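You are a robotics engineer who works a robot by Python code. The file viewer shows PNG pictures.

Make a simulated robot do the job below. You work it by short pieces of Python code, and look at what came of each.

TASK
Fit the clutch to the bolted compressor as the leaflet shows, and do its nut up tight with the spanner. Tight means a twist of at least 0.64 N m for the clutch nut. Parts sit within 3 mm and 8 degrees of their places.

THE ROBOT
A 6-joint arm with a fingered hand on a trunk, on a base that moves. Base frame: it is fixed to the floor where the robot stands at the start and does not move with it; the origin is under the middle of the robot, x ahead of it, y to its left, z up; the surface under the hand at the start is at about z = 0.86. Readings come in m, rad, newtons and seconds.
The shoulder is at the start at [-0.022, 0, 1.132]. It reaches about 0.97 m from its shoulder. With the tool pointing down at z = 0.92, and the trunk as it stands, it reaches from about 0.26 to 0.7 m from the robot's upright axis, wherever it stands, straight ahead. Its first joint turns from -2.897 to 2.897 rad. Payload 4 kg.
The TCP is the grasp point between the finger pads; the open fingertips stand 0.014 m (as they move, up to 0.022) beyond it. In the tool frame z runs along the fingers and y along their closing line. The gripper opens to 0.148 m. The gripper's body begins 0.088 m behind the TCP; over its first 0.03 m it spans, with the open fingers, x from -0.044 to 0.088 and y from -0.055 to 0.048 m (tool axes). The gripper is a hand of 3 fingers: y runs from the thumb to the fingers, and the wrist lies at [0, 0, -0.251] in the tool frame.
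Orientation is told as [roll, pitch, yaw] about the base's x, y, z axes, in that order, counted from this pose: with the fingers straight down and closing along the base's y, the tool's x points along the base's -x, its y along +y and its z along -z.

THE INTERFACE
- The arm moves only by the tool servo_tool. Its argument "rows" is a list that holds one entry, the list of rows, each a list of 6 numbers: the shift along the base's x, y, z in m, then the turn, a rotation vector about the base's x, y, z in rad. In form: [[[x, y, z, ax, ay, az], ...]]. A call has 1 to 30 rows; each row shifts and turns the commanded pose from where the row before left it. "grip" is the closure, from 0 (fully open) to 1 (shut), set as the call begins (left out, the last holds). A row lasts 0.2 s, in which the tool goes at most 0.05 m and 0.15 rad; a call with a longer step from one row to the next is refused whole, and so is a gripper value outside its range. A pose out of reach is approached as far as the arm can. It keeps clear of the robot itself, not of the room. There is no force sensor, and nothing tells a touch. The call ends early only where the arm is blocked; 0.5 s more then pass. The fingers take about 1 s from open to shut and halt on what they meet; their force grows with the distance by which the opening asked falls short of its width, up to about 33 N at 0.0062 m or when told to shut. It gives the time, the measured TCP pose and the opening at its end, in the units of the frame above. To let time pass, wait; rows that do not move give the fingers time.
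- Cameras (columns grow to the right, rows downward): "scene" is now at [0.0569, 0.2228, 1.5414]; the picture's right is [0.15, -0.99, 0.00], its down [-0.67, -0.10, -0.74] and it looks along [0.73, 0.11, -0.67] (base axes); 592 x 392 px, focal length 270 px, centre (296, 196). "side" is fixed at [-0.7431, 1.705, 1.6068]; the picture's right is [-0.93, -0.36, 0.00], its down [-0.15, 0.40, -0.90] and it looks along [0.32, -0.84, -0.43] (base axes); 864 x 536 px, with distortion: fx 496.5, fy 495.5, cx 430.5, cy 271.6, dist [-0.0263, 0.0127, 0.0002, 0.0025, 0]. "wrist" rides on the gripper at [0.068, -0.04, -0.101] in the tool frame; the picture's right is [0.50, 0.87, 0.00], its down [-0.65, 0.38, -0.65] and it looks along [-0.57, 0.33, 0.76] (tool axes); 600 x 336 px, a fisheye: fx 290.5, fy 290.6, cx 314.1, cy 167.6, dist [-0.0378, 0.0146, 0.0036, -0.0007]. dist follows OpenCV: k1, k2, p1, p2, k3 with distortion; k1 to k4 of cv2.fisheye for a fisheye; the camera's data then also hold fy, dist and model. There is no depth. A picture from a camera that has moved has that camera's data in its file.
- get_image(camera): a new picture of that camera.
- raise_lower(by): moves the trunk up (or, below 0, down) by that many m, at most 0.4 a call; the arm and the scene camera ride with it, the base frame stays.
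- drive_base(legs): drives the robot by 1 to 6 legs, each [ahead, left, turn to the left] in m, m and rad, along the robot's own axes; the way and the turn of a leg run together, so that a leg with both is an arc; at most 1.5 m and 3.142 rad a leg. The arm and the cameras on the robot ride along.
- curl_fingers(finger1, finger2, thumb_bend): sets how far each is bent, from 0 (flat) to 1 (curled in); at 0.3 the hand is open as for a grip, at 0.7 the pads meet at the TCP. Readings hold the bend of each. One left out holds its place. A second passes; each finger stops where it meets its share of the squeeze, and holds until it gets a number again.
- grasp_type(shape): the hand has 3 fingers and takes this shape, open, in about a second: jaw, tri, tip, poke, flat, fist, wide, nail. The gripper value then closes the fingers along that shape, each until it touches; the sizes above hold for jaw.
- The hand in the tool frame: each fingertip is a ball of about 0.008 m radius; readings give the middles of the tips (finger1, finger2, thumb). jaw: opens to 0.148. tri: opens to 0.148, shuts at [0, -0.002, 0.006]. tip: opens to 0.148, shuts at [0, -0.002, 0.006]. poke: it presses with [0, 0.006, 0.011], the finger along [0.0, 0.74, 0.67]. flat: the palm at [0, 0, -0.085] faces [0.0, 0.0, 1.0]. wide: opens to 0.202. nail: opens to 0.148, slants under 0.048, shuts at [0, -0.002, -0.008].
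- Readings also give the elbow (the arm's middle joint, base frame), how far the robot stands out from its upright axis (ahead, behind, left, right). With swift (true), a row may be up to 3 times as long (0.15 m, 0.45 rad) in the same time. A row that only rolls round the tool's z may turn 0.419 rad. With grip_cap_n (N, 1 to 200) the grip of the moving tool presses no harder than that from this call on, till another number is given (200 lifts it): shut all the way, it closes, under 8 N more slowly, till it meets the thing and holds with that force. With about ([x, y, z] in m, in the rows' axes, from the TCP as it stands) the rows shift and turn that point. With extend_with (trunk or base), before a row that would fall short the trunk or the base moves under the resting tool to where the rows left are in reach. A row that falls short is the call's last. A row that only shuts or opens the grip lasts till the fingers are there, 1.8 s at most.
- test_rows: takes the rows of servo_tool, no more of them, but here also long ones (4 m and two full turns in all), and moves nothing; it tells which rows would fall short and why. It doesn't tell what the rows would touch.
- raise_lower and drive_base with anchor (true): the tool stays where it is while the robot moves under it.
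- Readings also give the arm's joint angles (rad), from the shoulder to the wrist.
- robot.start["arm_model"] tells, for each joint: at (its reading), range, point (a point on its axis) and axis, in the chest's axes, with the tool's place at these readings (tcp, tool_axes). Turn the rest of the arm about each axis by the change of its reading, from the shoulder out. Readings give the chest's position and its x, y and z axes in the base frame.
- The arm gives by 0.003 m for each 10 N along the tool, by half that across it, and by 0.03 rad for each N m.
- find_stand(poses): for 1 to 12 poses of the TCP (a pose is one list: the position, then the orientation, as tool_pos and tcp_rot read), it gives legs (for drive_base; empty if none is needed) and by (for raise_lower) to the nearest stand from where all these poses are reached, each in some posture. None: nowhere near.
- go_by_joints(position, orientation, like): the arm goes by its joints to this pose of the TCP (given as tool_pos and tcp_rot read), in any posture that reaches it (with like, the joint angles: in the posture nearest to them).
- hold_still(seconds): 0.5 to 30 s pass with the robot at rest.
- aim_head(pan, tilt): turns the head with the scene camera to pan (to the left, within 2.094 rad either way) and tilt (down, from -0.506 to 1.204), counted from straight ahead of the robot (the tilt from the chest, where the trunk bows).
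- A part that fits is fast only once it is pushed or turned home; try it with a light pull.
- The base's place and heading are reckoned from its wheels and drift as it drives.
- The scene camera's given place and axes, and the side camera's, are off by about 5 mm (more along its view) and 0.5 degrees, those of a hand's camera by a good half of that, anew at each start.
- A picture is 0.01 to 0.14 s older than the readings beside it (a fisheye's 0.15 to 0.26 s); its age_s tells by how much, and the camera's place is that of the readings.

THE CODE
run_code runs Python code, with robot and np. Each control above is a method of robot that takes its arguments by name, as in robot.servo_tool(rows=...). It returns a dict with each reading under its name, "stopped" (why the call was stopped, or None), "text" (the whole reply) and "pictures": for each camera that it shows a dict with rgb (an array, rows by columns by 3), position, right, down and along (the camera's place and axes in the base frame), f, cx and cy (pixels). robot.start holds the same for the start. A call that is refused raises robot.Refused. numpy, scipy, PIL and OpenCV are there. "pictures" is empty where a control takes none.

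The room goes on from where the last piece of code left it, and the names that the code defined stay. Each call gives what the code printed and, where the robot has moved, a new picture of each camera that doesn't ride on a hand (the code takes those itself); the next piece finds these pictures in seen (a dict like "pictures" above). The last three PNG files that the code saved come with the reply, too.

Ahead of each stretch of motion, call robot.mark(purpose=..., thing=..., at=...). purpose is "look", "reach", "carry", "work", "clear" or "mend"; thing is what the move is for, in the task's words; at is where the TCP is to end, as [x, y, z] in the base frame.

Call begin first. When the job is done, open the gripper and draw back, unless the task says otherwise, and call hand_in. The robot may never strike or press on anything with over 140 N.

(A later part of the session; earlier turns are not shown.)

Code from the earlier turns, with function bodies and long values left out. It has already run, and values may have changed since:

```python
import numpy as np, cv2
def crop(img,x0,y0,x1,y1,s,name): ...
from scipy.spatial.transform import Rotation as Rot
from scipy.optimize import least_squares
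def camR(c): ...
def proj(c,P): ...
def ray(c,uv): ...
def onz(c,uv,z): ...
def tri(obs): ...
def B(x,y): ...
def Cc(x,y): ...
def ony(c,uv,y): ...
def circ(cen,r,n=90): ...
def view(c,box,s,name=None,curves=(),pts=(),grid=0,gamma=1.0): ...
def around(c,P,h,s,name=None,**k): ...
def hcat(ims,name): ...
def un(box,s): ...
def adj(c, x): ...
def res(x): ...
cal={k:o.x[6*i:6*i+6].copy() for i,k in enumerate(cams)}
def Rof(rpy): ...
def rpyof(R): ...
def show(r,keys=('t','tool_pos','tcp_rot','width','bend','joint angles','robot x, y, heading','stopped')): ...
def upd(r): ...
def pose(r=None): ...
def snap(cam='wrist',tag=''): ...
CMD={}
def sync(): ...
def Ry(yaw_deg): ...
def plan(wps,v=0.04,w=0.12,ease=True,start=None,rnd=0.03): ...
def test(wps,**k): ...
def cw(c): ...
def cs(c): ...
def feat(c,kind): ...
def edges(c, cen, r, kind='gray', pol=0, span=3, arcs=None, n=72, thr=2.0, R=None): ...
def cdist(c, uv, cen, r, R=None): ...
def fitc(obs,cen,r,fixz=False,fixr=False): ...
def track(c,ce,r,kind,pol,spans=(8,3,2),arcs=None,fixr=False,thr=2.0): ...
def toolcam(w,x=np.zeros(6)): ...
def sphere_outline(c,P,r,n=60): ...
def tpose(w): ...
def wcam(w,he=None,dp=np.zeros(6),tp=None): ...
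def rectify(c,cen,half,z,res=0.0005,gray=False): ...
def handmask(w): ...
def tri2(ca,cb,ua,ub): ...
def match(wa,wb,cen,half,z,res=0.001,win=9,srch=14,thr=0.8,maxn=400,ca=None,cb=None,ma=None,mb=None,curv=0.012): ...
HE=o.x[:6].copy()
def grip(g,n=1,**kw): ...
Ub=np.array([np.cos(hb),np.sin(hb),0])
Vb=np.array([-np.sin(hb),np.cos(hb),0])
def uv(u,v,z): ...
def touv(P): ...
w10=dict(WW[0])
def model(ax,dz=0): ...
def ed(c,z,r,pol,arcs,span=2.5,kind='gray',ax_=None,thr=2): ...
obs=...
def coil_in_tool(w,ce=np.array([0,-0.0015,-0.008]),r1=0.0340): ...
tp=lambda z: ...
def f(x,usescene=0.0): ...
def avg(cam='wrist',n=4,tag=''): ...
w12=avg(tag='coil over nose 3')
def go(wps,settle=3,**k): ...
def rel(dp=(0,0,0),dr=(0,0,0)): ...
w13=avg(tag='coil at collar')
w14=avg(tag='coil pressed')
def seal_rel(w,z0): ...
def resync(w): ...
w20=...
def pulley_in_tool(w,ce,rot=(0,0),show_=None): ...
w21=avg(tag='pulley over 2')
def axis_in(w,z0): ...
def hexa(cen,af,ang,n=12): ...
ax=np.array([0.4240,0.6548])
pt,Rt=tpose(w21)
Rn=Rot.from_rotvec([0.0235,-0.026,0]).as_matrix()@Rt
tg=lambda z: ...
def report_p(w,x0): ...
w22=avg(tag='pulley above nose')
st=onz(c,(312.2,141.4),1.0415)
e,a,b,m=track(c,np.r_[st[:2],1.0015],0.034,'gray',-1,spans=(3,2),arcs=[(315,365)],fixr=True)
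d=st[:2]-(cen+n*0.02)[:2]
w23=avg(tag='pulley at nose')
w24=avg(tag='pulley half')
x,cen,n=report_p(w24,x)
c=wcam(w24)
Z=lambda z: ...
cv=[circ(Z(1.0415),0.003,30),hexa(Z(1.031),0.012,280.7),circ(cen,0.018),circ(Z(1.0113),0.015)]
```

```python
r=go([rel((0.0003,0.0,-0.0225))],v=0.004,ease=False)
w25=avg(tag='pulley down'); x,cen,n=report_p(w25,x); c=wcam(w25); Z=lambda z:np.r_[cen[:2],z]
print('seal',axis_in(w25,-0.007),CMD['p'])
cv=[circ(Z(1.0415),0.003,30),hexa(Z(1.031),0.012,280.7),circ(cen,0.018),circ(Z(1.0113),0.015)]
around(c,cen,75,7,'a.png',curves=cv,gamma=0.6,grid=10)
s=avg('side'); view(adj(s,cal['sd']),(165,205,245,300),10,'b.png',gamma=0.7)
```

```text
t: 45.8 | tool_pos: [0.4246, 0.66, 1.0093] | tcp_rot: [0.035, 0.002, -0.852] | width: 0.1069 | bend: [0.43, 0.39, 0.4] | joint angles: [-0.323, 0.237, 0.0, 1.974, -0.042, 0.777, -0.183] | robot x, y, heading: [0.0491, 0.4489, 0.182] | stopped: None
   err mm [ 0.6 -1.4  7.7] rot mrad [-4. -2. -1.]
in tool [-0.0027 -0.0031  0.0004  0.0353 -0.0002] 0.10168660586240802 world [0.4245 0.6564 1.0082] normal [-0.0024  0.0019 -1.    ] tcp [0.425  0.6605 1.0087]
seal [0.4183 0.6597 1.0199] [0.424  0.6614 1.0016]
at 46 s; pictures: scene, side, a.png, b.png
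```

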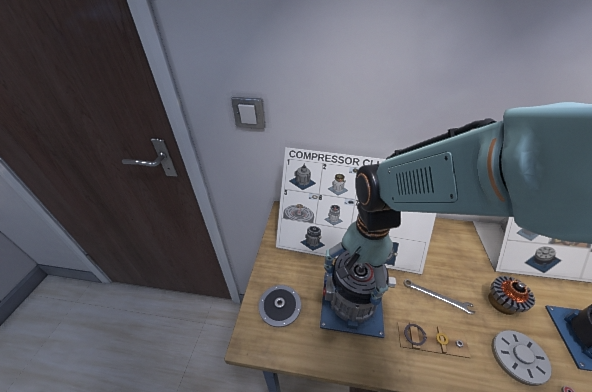

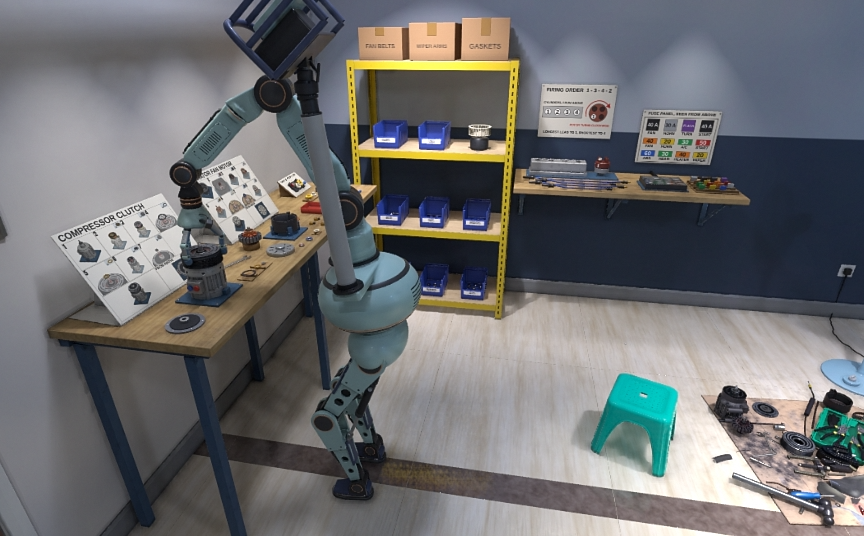

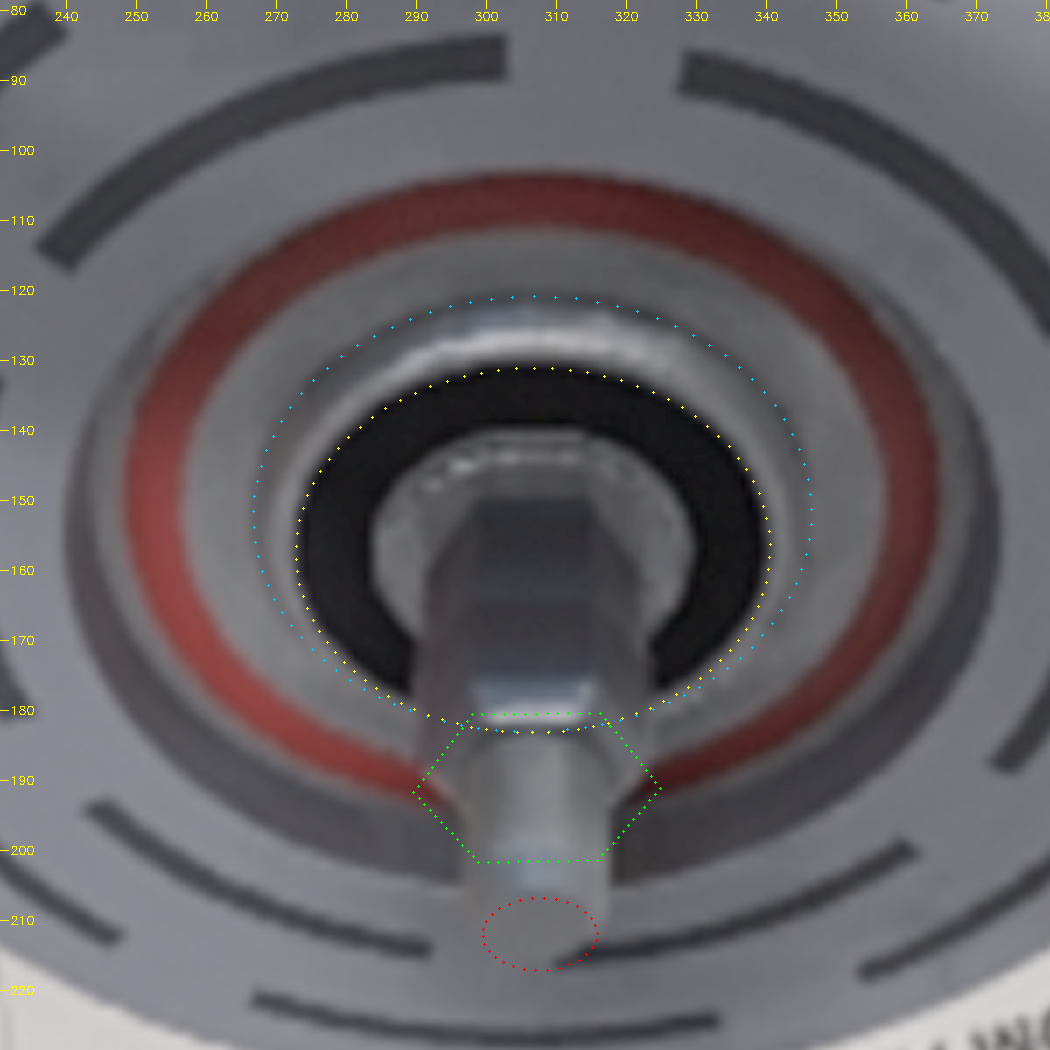

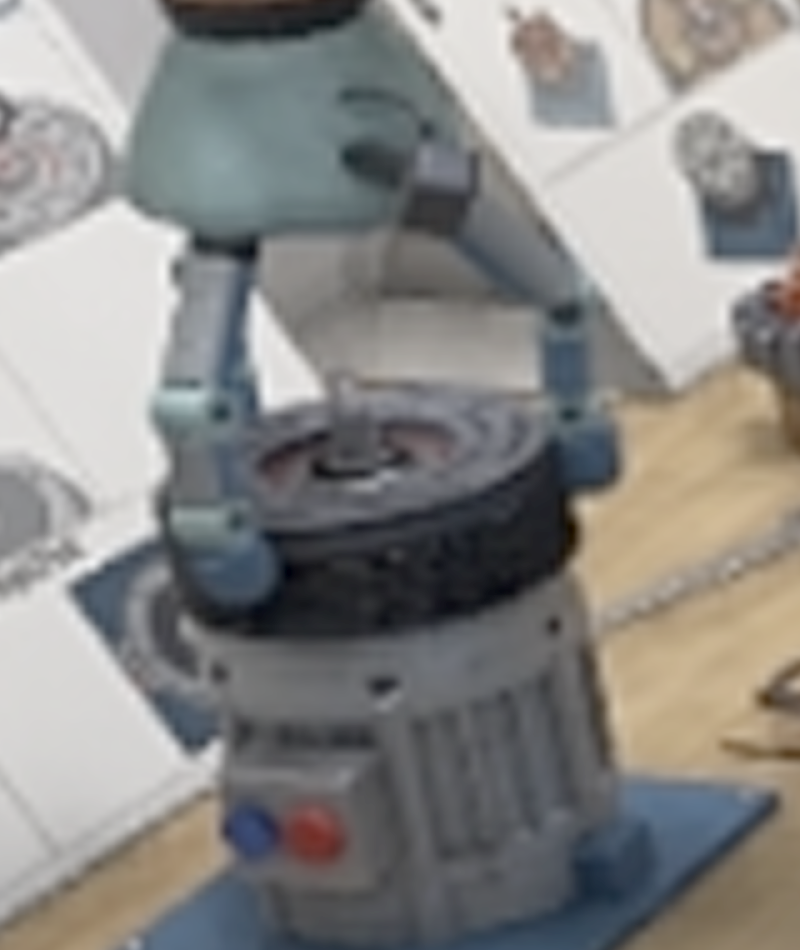

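```python
def seal_rel(w,p0):
    tc=toolcam(w,HE); e,a,b,m=track(tc,np.array(p0),0.015,'gray',1,spans=(3,2),arcs=[(210,450)])
    return least_squares(lambda x:cdist(tc,e,x,0.015),a,loss='soft_l1',f_scale=0.3,x_scale=1e-3).x
print('seal-bearing',seal_rel(w25,x[:3]-[0,0,0.003])-x[:3])
r=go([rel((0,-0.0005,-0.005))],v=0.003,ease=False)
w26=avg(tag='pulley press'); x,cen,n=report_p(w26,x); print('seal-bearing',seal_rel(w26,x[:3]-[0,0,0.003])-x[:3])
r=go([rel((0,0,0.0165))],v=0.006,ease=False)
w27=avg(tag='pulley pull'); x,cen,n=report_p(w27,x); print('seal-bearing',seal_rel(w27,x[:3]-[0,0,0.002])-x[:3],CMD['p'])
hcat([view(toolcam(w,HE),(230,80,385,235),3.3,gamma=0.6) for w in (w25,w26,w27)],'a.png')
```

```text
seal-bearing [ 0.0007 -0.0004 -0.0033]
t: 46.9 | tool_pos: [0.4245, 0.6596, 1.0088] | tcp_rot: [0.035, 0.004, -0.854] | width: 0.1066 | bend: [0.43, 0.39, 0.41] | joint angles: [-0.323, 0.239, 0.0, 1.976, -0.042, 0.775, -0.183] | robot x, y, heading: [0.0491, 0.449, 0.182] | stopped: None
   err mm [ 0.5 -1.3 12.2] rot mrad [-2. -1. -3.]
in tool [-0.0027 -0.0026 -0.0001  0.0366  0.0009] 0.10279969137126146 world [0.4247 0.6563 1.0082] normal [-0.0043  0.0027 -1.    ] tcp [0.4249 0.6601 1.0082]
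seal-bearing [ 0.0008 -0.0005 -0.0034]
t: 48.2 | tool_pos: [0.4252, 0.6589, 1.0132] | tcp_rot: [0.031, 0.004, -0.85] | width: 0.1067 | bend: [0.43, 0.4, 0.41] | joint angles: [-0.321, 0.227, 0.0, 1.97, -0.04, 0.794, -0.188] | robot x, y, heading: [0.0491, 0.449, 0.182] | stopped: None
   err mm [ 1.2 -2.   0.1] rot mrad [-5.  2.  1.]
in tool [-0.0026 -0.0028  0.0011  0.0374 -0.0008] 0.09606488003618237 world [0.4248 0.6558 1.0124] normal [-0.0071 -0.001  -1.    ] tcp [0.4251 0.6595 1.0136]
seal-bearing [ 0.0008 -0.0003  0.001 ] [0.424  0.6609 1.0131]
at 48 s; pictures: scene, side, a.png
```

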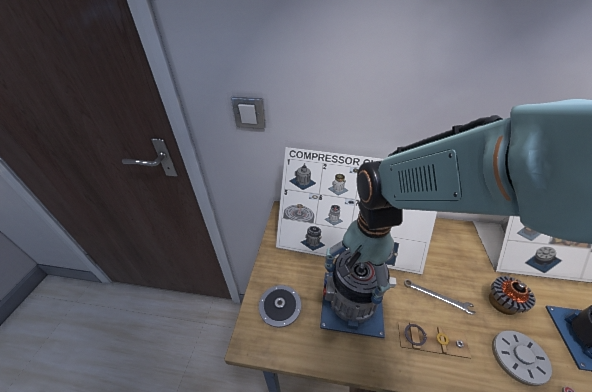

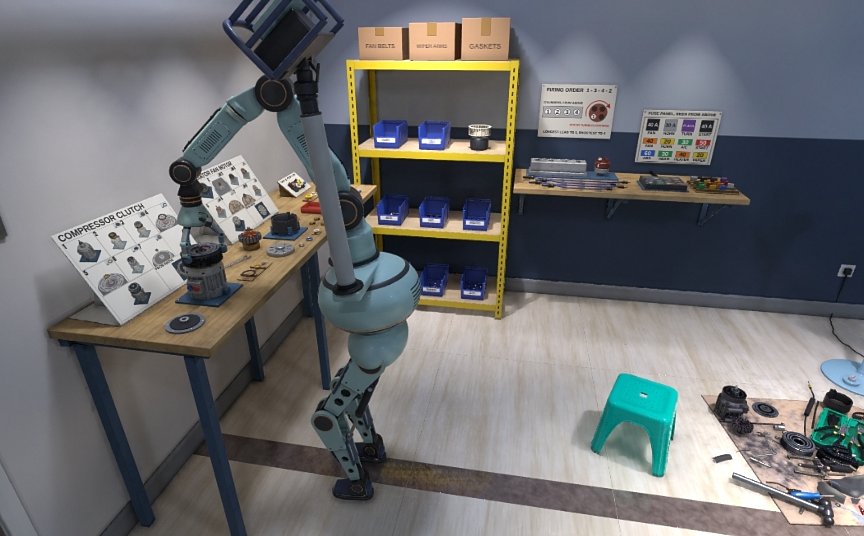

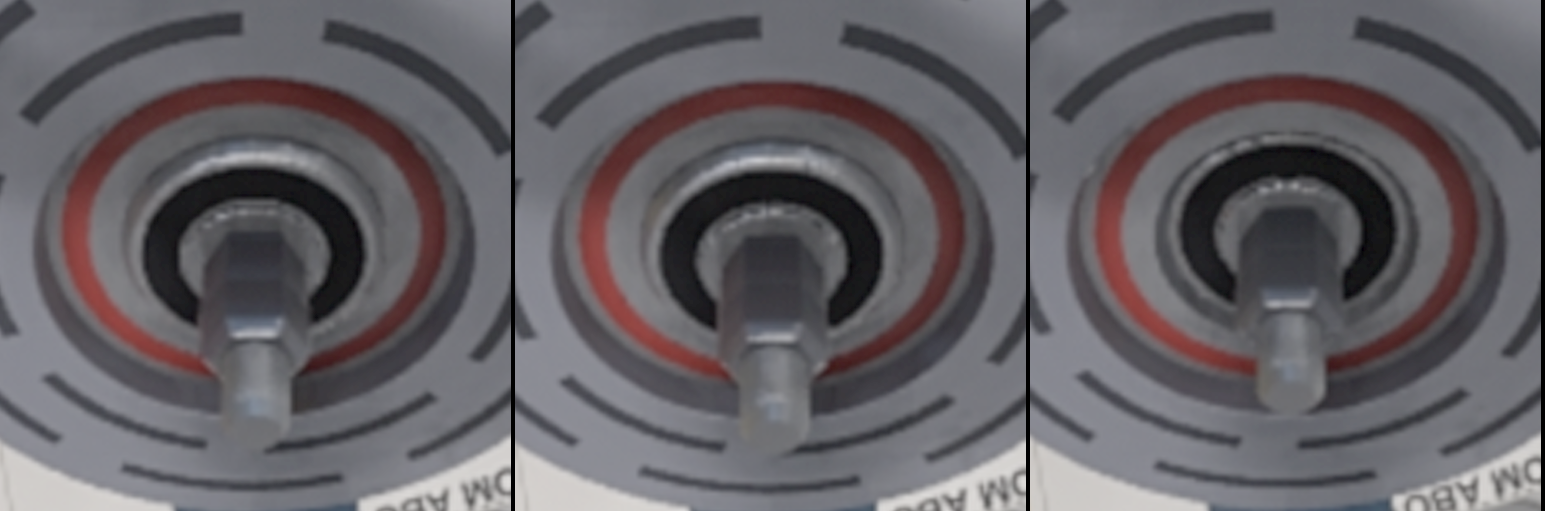

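```python
r=go([rel((0,0,-0.0065))],v=0.004,ease=False,settle=1)
robot.mark(purpose='clear',thing='pulley',at=[0.425,0.66,1.07])
r=upd(robot.servo_tool(rows=[[[0,0,0.002,0,0,0],[0]*6,[0]*6]],grip=0.03)); CMD['p']=CMD['p']+[0,0,0.002]; show(r)
w28=avg(tag='pulley released'); x,cen,n=report_p(w28,x); print('seal-bearing',seal_rel(w28,x[:3]-[0,0,0.003])-x[:3])
s5=avg('scene'); c=cs(s5)
for nme,u_,z in (('ring',(415.6,334),0.872),('shim',(442.6,338.3),0.872),('nut',(459.7,343),0.869)): print(nme,onz(c,u_,z),touv(onz(c,u_,z)))
view(wcam(w28),(0,0,600,336),2.5,'a.png',grid=20)
```

```text
t: 48.9 | tool_pos: [0.4253, 0.6604, 1.0082] | tcp_rot: [0.036, 0.003, -0.852] | width: 0.1067 | bend: [0.43, 0.39, 0.41] | joint angles: [-0.323, 0.236, 0.0, 1.977, -0.042, 0.777, -0.185] | robot x, y, heading: [0.0491, 0.4489, 0.182] | stopped: None
   err mm [ 1.3 -0.5  1.6] rot mrad [-2. -2. -1.]
t: 50.0 | tool_pos: [0.4253, 0.6605, 1.0081] | tcp_rot: [0.034, 0.001, -0.852] | width: 0.141 | bend: [0.31, 0.31, 0.33] | joint angles: [-0.325, 0.236, 0.0, 1.976, -0.045, 0.778, -0.182] | robot x, y, heading: [0.0491, 0.449, 0.182] | stopped: None
in tool [-0.0028 -0.0028  0.0006  0.034   0.0022] 0.0984589788303422 world [0.4246 0.656  1.0075] normal [-0.0044  0.0022 -1.    ] tcp [0.4248 0.66   1.0082]
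seal-bearing [ 0.0008 -0.0001 -0.0033]
ring [0.391  0.5009 0.872 ] [0.4782 0.4185 0.872 ]
shim [0.4017 0.4426 0.872 ] [0.4777 0.3592 0.872 ]
nut [0.4053 0.4054 0.869 ] [0.4743 0.3221 0.869 ]
at 50 s; pictures: scene, side, a.png
```

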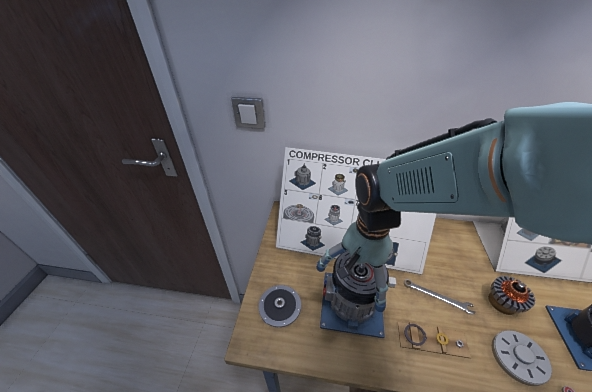

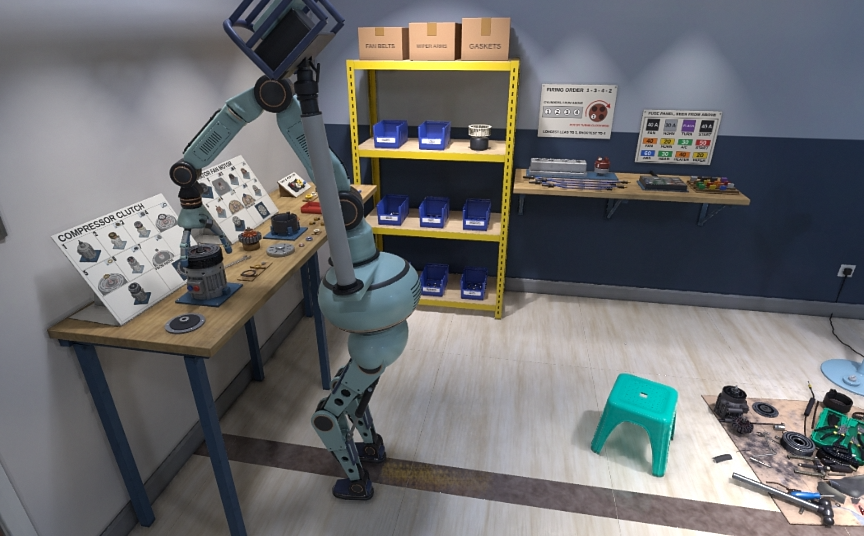

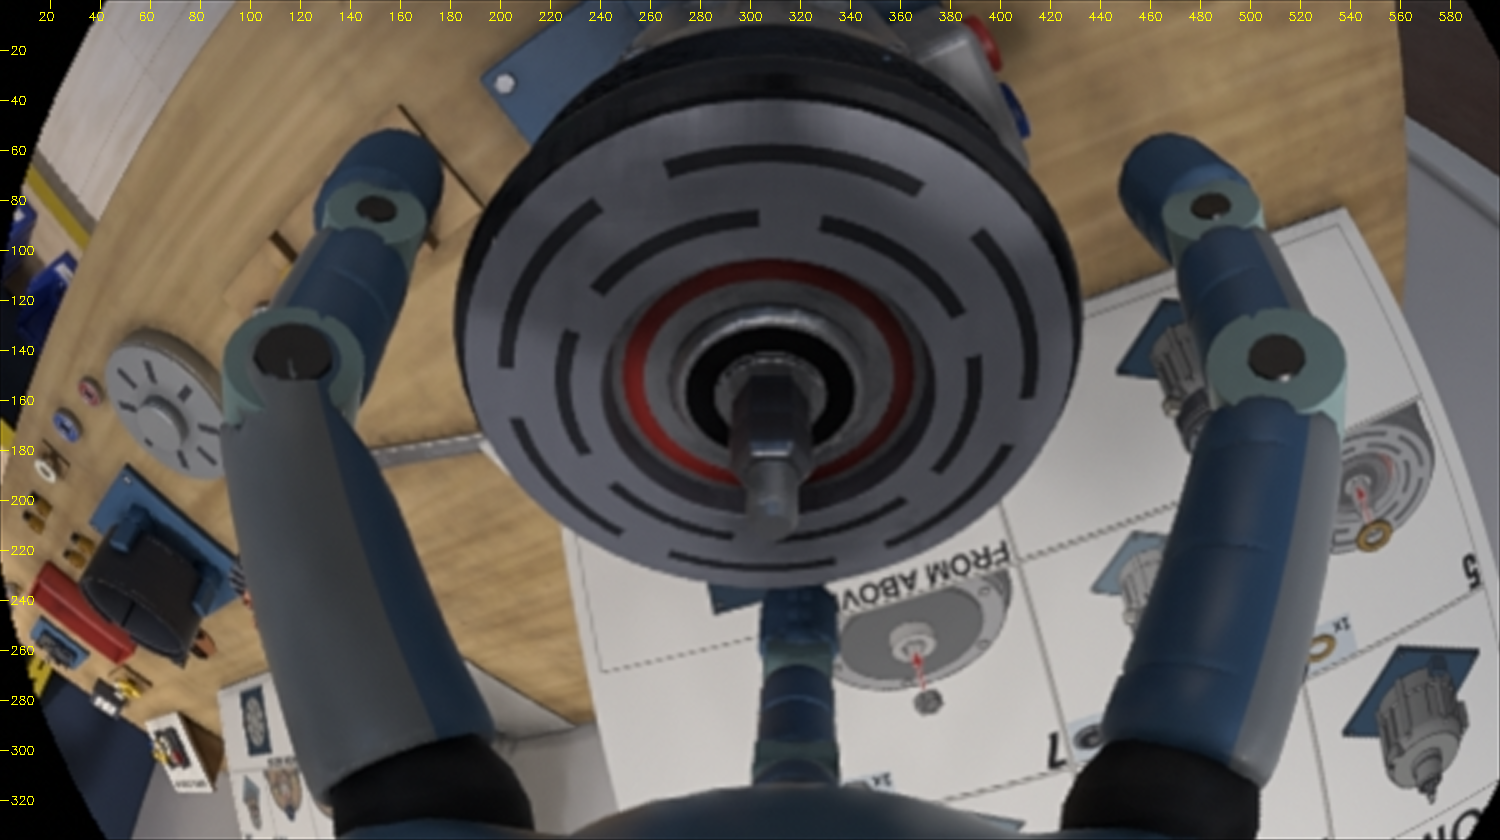

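```python
resync(w28); Rp=Ry(-49)
r=go([(CMD['p']+[0,0,0.068],Rp)],v=0.035,settle=0)
r=upd(robot.grasp_type(shape='nail')); print(r['text'])
w29=avg(tag='above pulley')
robot.mark(purpose='reach',thing='snap ring',at=[0.391,0.501,0.878])
wps=[(uv(0.475,0.44,1.07),Rp),(uv(0.452,0.428,1.0),None),(uv(0.452,0.428,0.945),None)]
test(wps)
r=go(wps,v=0.035,grip=0.55); print(r['fingertips'])
w30=avg(tag='ring pre')
view(wcam(w29),(0,0,600,336),2.5,'a.png',grid=20)
view(wcam(w30),(0,0,600,336),2.5,'b.png',grid=20)
```

```text
t: 51.1 | tool_pos: [0.4261, 0.6612, 1.0768] | tcp_rot: [0.003, 0.004, -0.86] | width: 0.144 | bend: [0.32, 0.31, 0.31] | joint angles: [-0.332, 0.159, 0.0, 1.862, -0.042, 1.0, -0.173] | robot x, y, heading: [0.0491, 0.4489, 0.182] | stopped: None
   err mm [1.3 1.2 0.6] rot mrad [ 5.  0. -5.]
t: 52.0
tool_pos: [0.4257, 0.661, 1.0768]
tcp_rot: [0.001, 0.004, -0.86]
width: 0.1478
shape: nail
bend: [0.3, 0.3, 0.3]
fingertips: [[0.0714, 0.041, 0.006], [-0.0708, 0.0406, 0.0054], [-0.0006, -0.082, 0.0052]]
joint angles: [-0.332, 0.159, 0.0, 1.862, -0.042, 1.0, -0.173]
elbow: [0.1582, 0.5034, 1.4833]
trunk travel left (down, up): [-0.281, 0.036]
robot x, y, heading: [0.0491, 0.449, 0.182]
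stands out: [0.49, 0.273, 0.331, 0.26]
chest position: [0.0006, 0.4385, 1.1375]
chest axes: [[0.9751, 0.1831, -0.1251], [-0.1845, 0.9828, 0.0], [0.123, 0.0231, 0.9921]]
head pan, tilt: [0.148, 0.738]
every row is in reach
fingertips at the last pose, as now bent (base frame): [[0.348, 0.586, 0.94], [0.441, 0.479, 0.94], [0.302, 0.452, 0.94]]
t: 54.4 | tool_pos: [0.3621, 0.5057, 0.9464] | tcp_rot: [0.001, 0.004, -0.86] | width: 0.0664 | bend: [0.53, 0.53, 0.48] | joint angles: [0.007, 0.15, 0.0, 2.365, 0.012, 0.501, -0.545] | robot x, y, heading: [0.0491, 0.4489, 0.182] | stopped: None
   err mm [-1.4  0.4  1.4] rot mrad [ 4.  2. -5.]
[[0.0354, 0.02, 0.0027], [-0.0359, 0.0207, 0.0026], [0.0001, -0.0415, 0.003]]
at 54 s; pictures: scene, side, a.png, b.png
```

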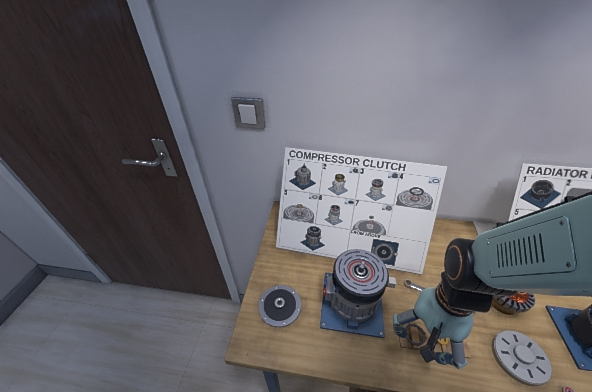

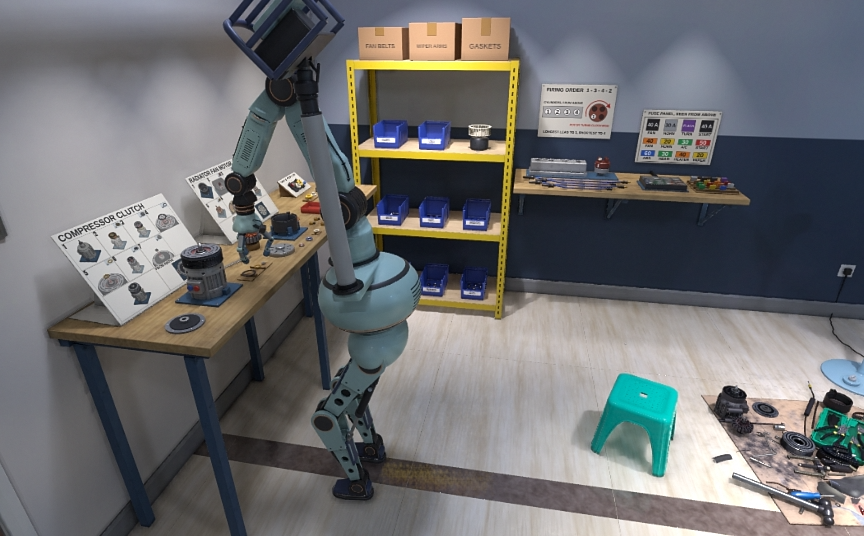

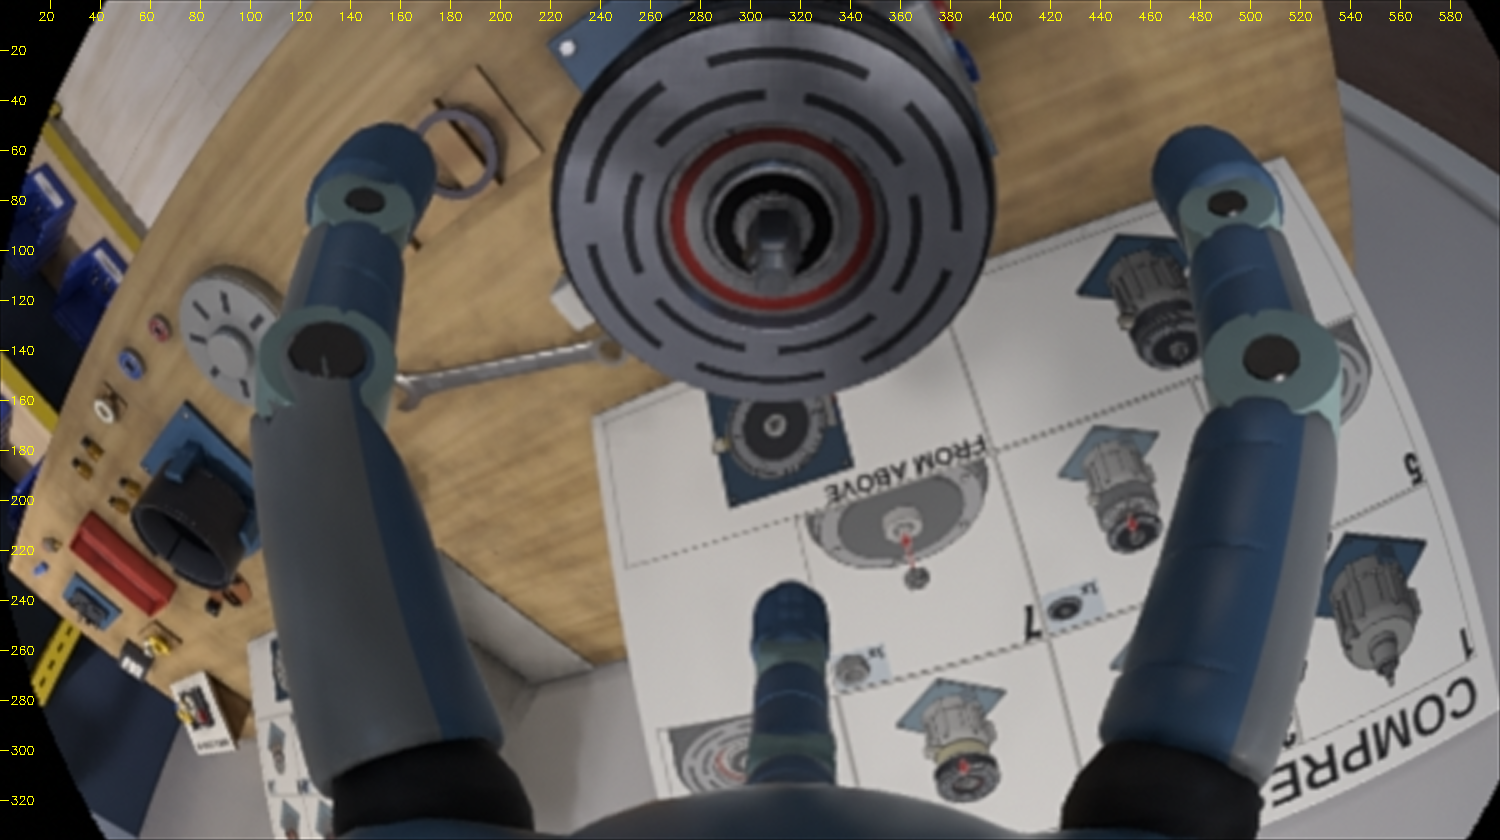

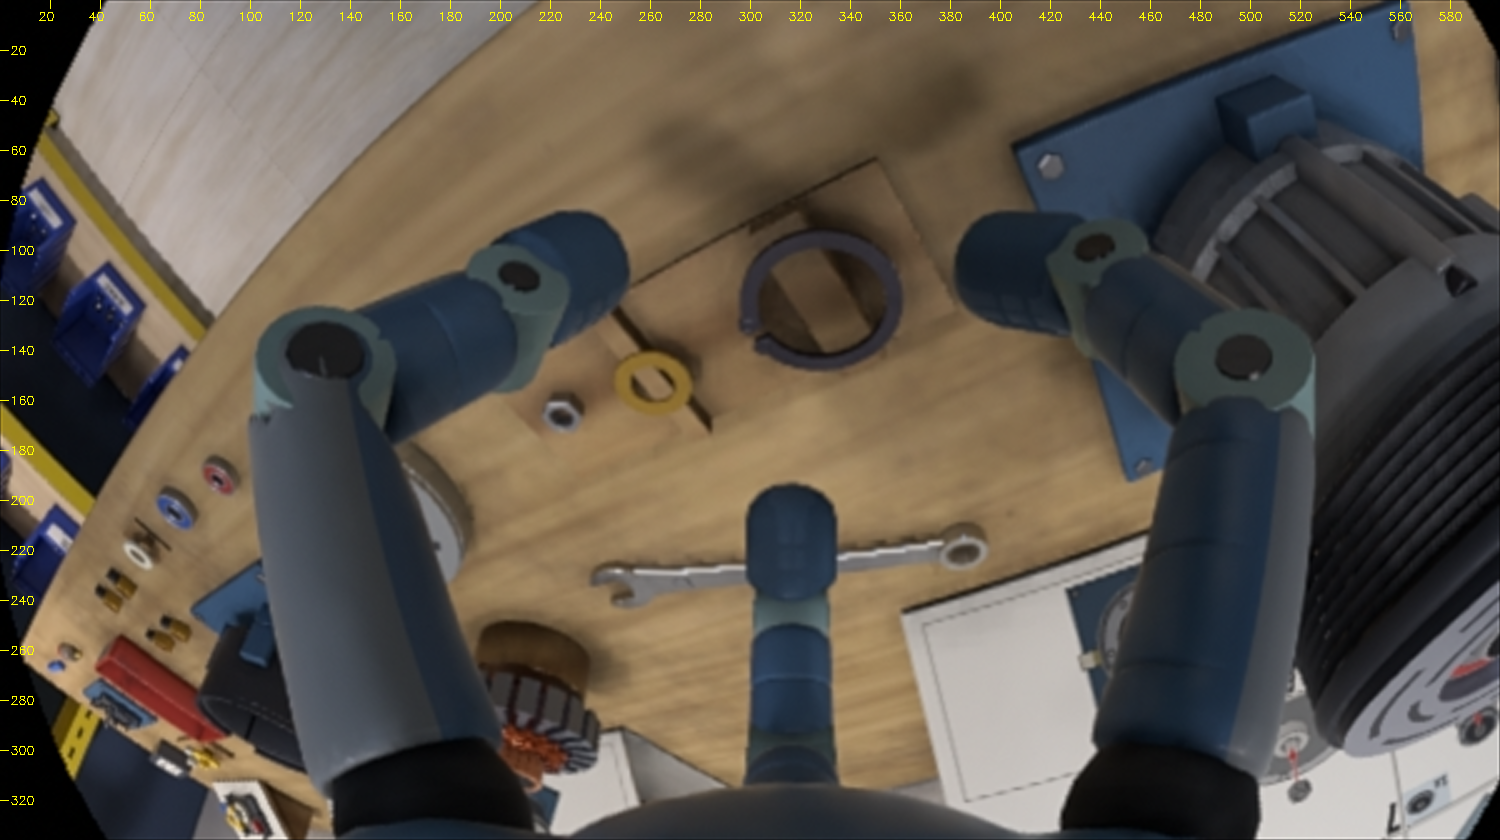

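```python
def rectP(c,O,e1,e2,half,res):
    n=int(2*half/res); xs=(np.arange(n)-(n-1)/2)*res
    P=(O+xs[None,:,None]*e1+xs[:,None,None]*e2).reshape(-1,3); q=proj(c,P).astype(np.float32).reshape(n,n,2)
    im=cv2.remap(np.ascontiguousarray(c['rgb']),q[...,0].copy(),q[...,1].copy(),cv2.INTER_CUBIC)
    f=lambda p:O+(p[0]-(n-1)/2)*res*e1+(p[1]-(n-1)/2)*res*e2
    return im,f,q
def matchP(wa,wb,O,e1,e2,half,res,ma,mb,win=7,srch=8,thr=0.88,curv=0.015,maxn=300):
    ca,cb=wcam(wa),wcam(wb); A_,f,qa=rectP(ca,O,e1,e2,half,res); B_,_,qb=rectP(cb,O,e1,e2,half,res)
    mk=lambda m,q:cv2.erode(cv2.remap(1-m,q[...,0].copy(),q[...,1].copy(),cv2.INTER_NEAREST),np.ones((2*win+1,)*2,np.uint8))
    ma_,mb_=mk(ma,qa),mk(mb,qb)
    ga=cv2.GaussianBlur(A_.astype(np.float32).mean(2),(0,0),1.1); gb=cv2.GaussianBlur(B_.astype(np.float32).mean(2),(0,0),1.1)
    pts=cv2.goodFeaturesToTrack(ga,maxn,0.01,7,mask=ma_*mb_,blockSize=7); out=[]; n=len(ga)
    if pts is None: return out
    for x,y in pts[:,0].astype(int):
        if min(x,y)<win+srch+1 or max(x,y)>n-win-srch-2: continue
        s=cv2.matchTemplate(gb[y-win-srch:y+win+srch+1,x-win-srch:x+win+srch+1],ga[y-win:y+win+1,x-win:x+win+1],cv2.TM_CCOEFF_NORMED)
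        j,i=np.unravel_index(s.argmax(),s.shape)
        if s[j,i]<thr or min(i,j)==0 or max(i,j)==2*srch: continue
        g=np.array([s[j,i+1]-s[j,i-1],s[j+1,i]-s[j-1,i]])/2; hxy=(s[j+1,i+1]+s[j-1,i-1]-s[j+1,i-1]-s[j-1,i+1])/4
        H=np.array([[s[j,i-1]-2*s[j,i]+s[j,i+1],hxy],[hxy,s[j-1,i]-2*s[j,i]+s[j+1,i]]])
        if np.linalg.eigvalsh(-H)[0]<curv: continue
        dx,dy=-np.linalg.solve(H,g)
        if max(abs(dx),abs(dy))>1: continue
        xb,yb=x+i-srch+dx,y+j-srch+dy
        if mb_[int(yb),int(xb)]: out.append((proj(ca,f((x,y)))[0],proj(cb,f((xb,yb)))[0]))
    return out
def fullmask(w,cyl=()):
    m=handmask(w); c=wcam(w)
    for cen,r,h in cyl:
        q=proj(c,np.vstack([circ(cen,r),circ(np.array(cen)-[0,0,h],r)])); cv2.fillConvexPoly(m,cv2.convexHull(q.astype(np.int32)),1)
    return m
comp=([0.4245,0.6552,1.014],0.064,0.15)
SET=[w10,w12,w13,w14,w20,w22,w28,w29,w30]
MK=[]
for w in SET:
    pt,Rt=tpose(w); cy=[comp]
    if w in (w10,w12,w13,w14) if False else any(w is q for q in (w10,w12,w13,w14)): cy=[([0.4245,0.6552,0.975],0.064,0.11),(pt+[0,0,0.009],0.05,0.03)]
    if any(w is q for q in (w20,w22)): cy=[comp,(pt+[0,0,0.005],0.063,0.037)]
    MK.append(fullmask(w,cy))
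bl=onz(wcam(w29),(237,167),0.862); print(bl,touv(bl))
sl=np.array([0.80-0.662,0,1.121-0.862]); e2L=-(sl[0]*Ub+np.array([0,0,sl[2]]))/np.linalg.norm(sl); e1L=-Vb
OL=uv(touv(bl)[0],0.58,0.862)-e2L*0.146
ims=[rectP(wcam(w),OL,e1L,e2L,0.22,0.001)[0] for w in (w10,w12,w14,w29)]
hcat(ims,'a.png')
ML={};MT={}
for i in range(len(SET)):
    for j in range(i+1,len(SET)):
        m=matchP(SET[i],SET[j],OL,e1L,e2L,0.22,0.001,MK[i],MK[j])
        if len(m)>2: ML[i,j]=(np.array([x[0] for x in m]),np.array([x[1] for x in m]))
        m=matchP(SET[i],SET[j],uv(0.5,0.42,0.865),-Vb,-Ub,0.17,0.0007,MK[i],MK[j])
        if len(m)>2: MT[i,j]=(np.array([x[0] for x in m]),np.array([x[1] for x in m]))
print({k:len(v[0]) for k,v in ML.items()}); print({k:len(v[0]) for k,v in MT.items()})
```

```text
[0.5691 0.4896 0.862 ] [0.6509 0.3739 0.862 ]
{(0, 7): 3, (1, 2): 39, (1, 3): 35, (1, 4): 3, (1, 5): 3, (1, 6): 7, (1, 7): 20, (2, 3): 46, (2, 6): 9, (2, 7): 18, (3, 6): 10, (3, 7): 17, (4, 5): 28, (4, 6): 14, (4, 7): 54, (5, 6): 23, (5, 7): 30, (6, 7): 29}
{(0, 4): 5, (0, 5): 3, (0, 6): 5, (0, 7): 8, (0, 8): 3, (4, 5): 11, (4, 6): 4, (4, 7): 7, (4, 8): 3, (5, 7): 6, (5, 8): 8, (7, 8): 6}
at 54 s; pictures: a.png
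```

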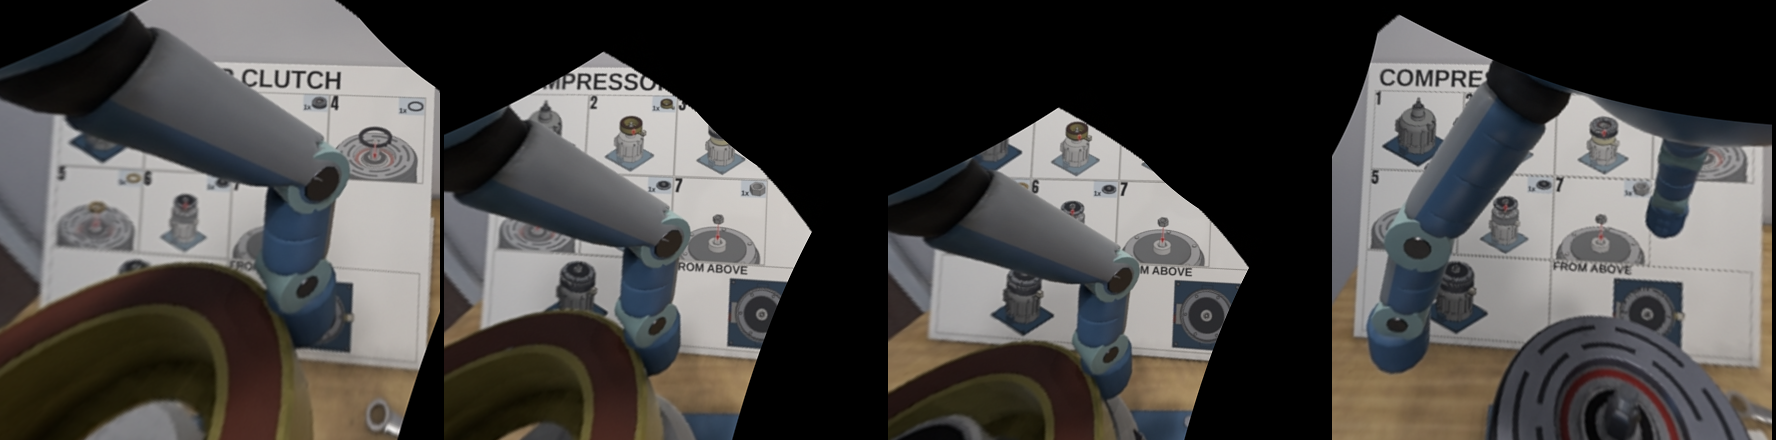

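```python
CE=[]  # (picture index, circle name, edge points)
A0=np.array([0.4245,0.6550])
for i,w in enumerate(SET[:8]):
    c=wcam(w); az=np.degrees(np.arctan2(*(c['position'][:2]-A0)[::-1]))
    if i in (0,):
        CE.append((i,'seal',obs['seal'][0][1])); CE.append((i,'face',obs['face'][0][1]))
    if i in (2,3,6,7):
        e,a,b,m=track(c,np.r_[A0,1.0113],0.015,'gray',1,spans=(4,2),arcs=[(az-125,az+125)]); CE.append((i,'seal',e)); print(i,'seal',a,b,m,len(e))
    if i in (1,):
        e=np.vstack([ed(c,0.972,0.0495,-1,[(228,262)],3,ax_=np.array([0.4234,0.6557])),ed(c,0.972,0.0495,0,[(55,80),(100,112)],3,kind='rb',ax_=np.array([0.4234,0.6557]))]); CE.append((i,'face',e))
    if i in (6,7):
        e,a,b,m=track(c,np.r_[A0,1.008],0.0265,'rg',-1,spans=(4,2),arcs=[(az-140,az+140)]); CE.append((i,'red',e)); print(i,'red',a,b,m,len(e))
ring0=onz(wcam(w30),(328.5,120),0.874); shim0=onz(wcam(w30),(261.3,153),0.874); print(ring0,shim0)
for i,arcs in ((8,[(305,620)]),(7,[(20,200)]),(4,[(100,250)])):
    e,a,b,m=track(wcam(SET[i]),ring0,0.0232,'rb',1,spans=(3,2),arcs=arcs); CE.append((i,'ring',e)); print(i,'ring',a,b,m,len(e))
e,a,b,m=track(wcam(w30),shim0,0.0125,'rb',-1,spans=(2,2)); print('shim',a,b,m)
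n=len(SET)
def unpack(x):
    g=x[6+6*n:]; return {'seal':(np.r_[g[0:2],g[2]],g[3]),'face':(np.r_[g[0:2],g[4]],g[5]),'red':(np.r_[g[6:8],g[8]],g[9]),'ring':(g[10:13],g[13])},g[14:17]
nL=np.cross(e1L,e2L)
def f(x):
    he=x[:6]; cs_=[wcam(SET[i],he,x[6+6*i:12+6*i]) for i in range(n)]; C,pl=unpack(x)
    r=[he/np.r_[.002,.002,.002,[.004]*3],(x[6:6+6*n].reshape(n,6)/np.r_[[0.0005]*3,[0.0014]*3]).ravel(),(C['red'][0][:2]-C['seal'][0][:2])/0.0004]
    nn=nL+pl[1]*e1L+pl[2]*e2L; O=OL+pl[0]*nL
    for (a,b),(ua,ub) in ML.items():
        d=ray(cs_[a],ua); P=cs_[a]['position']+d*(((O-cs_[a]['position'])@nn)/(d@nn))[:,None]
        r.append(((proj(cs_[b],P)-ub)/0.6).ravel())
    for (a,b),(ua,ub) in MT.items(): r.append(tri2(cs_[a],cs_[b],ua,ub)[1]/0.6)
    for i,k,e in CE: r.append(cdist(cs_[i],e,*C[k])/0.7)
    return np.concatenate(r)
x0=np.r_[HE,np.zeros(6*n),A0,1.0113,0.015,0.972,0.0496,A0,1.008,0.0265,ring0,0.0232,0,0,0]
o=least_squares(f,x0,loss='soft_l1',x_scale=1e-3,max_nfev=30)
print(o.x[:6+6*n].reshape(-1,6)); print(unpack(o.x),np.median(np.abs(o.fun[60:])))
cov=np.linalg.inv(o.jac.T@o.jac); print(np.sqrt(np.diag(cov))[:6],np.sqrt(np.diag(cov))[6+6*n:])
```

```text
2 seal [0.4241 0.6541 1.0113] 0.01501987046619613 0.10699922497517973 50
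3 seal [0.4241 0.6536 1.0113] 0.014978589128022234 0.18745027470521064 50
6 seal [0.4235 0.6566 1.0113] 0.014950319111260995 0.13336826528411921 50
6 red [0.4242 0.6561 1.008 ] 0.02630108195420181 0.11654950138296195 56
7 seal [0.4245 0.6568 1.0113] 0.014956918366173015 0.09516845725917047 50
7 red [0.4251 0.6562 1.008 ] 0.026446690571152204 0.0983671809841441 56
[0.3903 0.5057 0.874 ] [0.4011 0.448  0.874 ]
8 ring [0.3912 0.5052 0.874 ] 0.023444528239635228 0.17965815382001296 64
7 ring [0.3919 0.5072 0.874 ] 0.02326397565037767 0.11578521238345522 37
4 ring [0.392  0.5069 0.874 ] 0.024020166739810722 0.11618838594099892 31
shim [0.4012 0.4475 0.874 ] 0.012146859702012262 0.10571356839874928
[[-0.001  -0.0001 -0.0002  0.0016 -0.0024 -0.0009]
 [ 0.0004 -0.0007 -0.0002 -0.0006 -0.0003 -0.0014]
 [ 0.0001 -0.0003 -0.0012 -0.0006  0.0004  0.0006]
 [-0.0002  0.0004 -0.      0.0001  0.0003 -0.0018]
 [-0.0002  0.0005  0.0002  0.0004 -0.0003 -0.0015]
 [ 0.0007 -0.0002  0.0001 -0.0007 -0.0004  0.0012]
 [-0.0006  0.0003  0.      0.0001  0.001   0.0005]
 [ 0.0001  0.      0.0008  0.0004  0.      0.0014]
 [ 0.     -0.0003  0.     -0.0007 -0.0009  0.0006]
 [-0.0002  0.0002  0.      0.0002  0.     -0.0003]]
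({'seal': (array([0.4248, 0.6553, 1.0099]), np.float64(0.015179577575362643)), 'face': (array([0.4248, 0.6553, 0.9699]), np.float64(0.04965919382019274)), 'red': (array([0.4249, 0.655 , 1.0074]), np.float64(0.026532412352055435)), 'ring': (array([0.392 , 0.5042, 0.8713]), np.float64(0.023730543726889004))}, array([0.0149, 0.0585, 0.0417])) 0.1490500296377441
[0.0004 0.0014 0.0015 0.0015 0.0022 0.0023] [0.0003 0.0003 0.0021 0.0001 0.0022 0.0002 0.0004 0.0003 0.0021 0.0001 0.0006 0.0006 0.0023 0.0001 0.0016 0.0054 0.0053]
at 54 s; pictures: none, as the robot has not moved
```

```python
HE=o.x[:6].copy(); BA1=o.x.copy(); ax=np.array([0.4248,0.6553])
for i,w in enumerate(SET):
    pt,Rt=tpose(w); d=o.x[6+6*i:12+6*i]; w['tpm']=(pt+d[:3],Rot.from_rotvec(d[3:]).as_matrix()@Rt)
cs_=[wcam(w) for w in SET]
for (a,b),(ua,ub) in MT.items():
    P,e=tri2(cs_[a],cs_[b],ua,ub); print(a,b,np.sort(P[np.abs(e)<0.6,2]))
resync(w30); ringc=np.array([0.392,0.5042,0.8713])
r=go([(np.r_[ringc[:2],0.915],Rp),(np.r_[ringc[:2],0.897],Rp)],v=0.025,grip=0.625); print(r['fingertips'])
w31=avg(tag='ring near'); c=wcam(w31); print(w31['tpm'][0])
e,a,b,m=track(c,ringc,0.0237,'rb',1,spans=(4,2),arcs=[(305,620)]); print(a,b,m); e31=e
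e30=[e for i,k,e in CE if i==8 and k=='ring'][0]; print(fitc([(wcam(w30),e30),(c,e31)],a,b))
tc=toolcam(w31,HE)
view(tc,(150,20,480,260),4.5,'a.png',pts=e,curves=[sphere_outline(tc,t,0.008) for t in w31['tips']],grid=20,gamma=0.7)
s=avg('side'); view(adj(s,cal['sd']),(220,225,290,295),12,'b.png',gamma=0.7)
```

```text
0 4 [0.8574 0.8575 0.8584 0.8625]
0 5 [0.8576 0.859 ]
0 6 [0.8579 0.858  0.8582 0.8589 0.8595]
0 7 [0.8568 0.8573 0.8579 0.8586 0.8588 0.8591 0.8618]
0 8 [0.8662 0.8662 0.8665]
4 5 [0.8581 0.8583 0.8591 0.8641 0.8665 0.8666 0.8667 0.8669 0.867  0.8671 0.8673]
4 6 [0.8611 0.8662 0.8664 0.8664]
4 7 [0.863  0.868  0.8702 0.871  0.8717 0.874  0.8839]
4 8 [0.8671 0.8715 0.8717]
5 7 [0.8587 0.8591 0.8638 0.8655 0.8655 0.8667]
5 8 [0.861  0.867  0.867  0.869  0.871  0.871  0.8713]
7 8 [0.8631 0.8672 0.868  0.8699 0.8703 0.8716]
t: 55.9 | tool_pos: [0.3947, 0.5032, 0.8968] | tcp_rot: [-0.001, -0.003, -0.853] | width: 0.0545 | bend: [0.57, 0.57, 0.48] | joint angles: [0.023, 0.333, 0.0, 2.286, -0.002, 0.396, -0.555] | robot x, y, heading: [0.0491, 0.449, 0.182] | stopped: None
   err mm [ 2.7 -1.  -0.2] rot mrad [-3. -1.  2.]
[[0.0316, 0.018, -0.0031], [-0.0301, 0.018, -0.0036], [-0.0003, -0.0351, -0.0042]]
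[0.3938 0.503  0.8973]
[0.393  0.5033 0.8713] 0.02391822239928549 0.2191829660589277
(array([0.3912, 0.504 , 0.8739]), np.float64(0.02337525169766985), np.float64(0.5544447260942542))
at 56 s; pictures: scene, side, a.png, b.png
```

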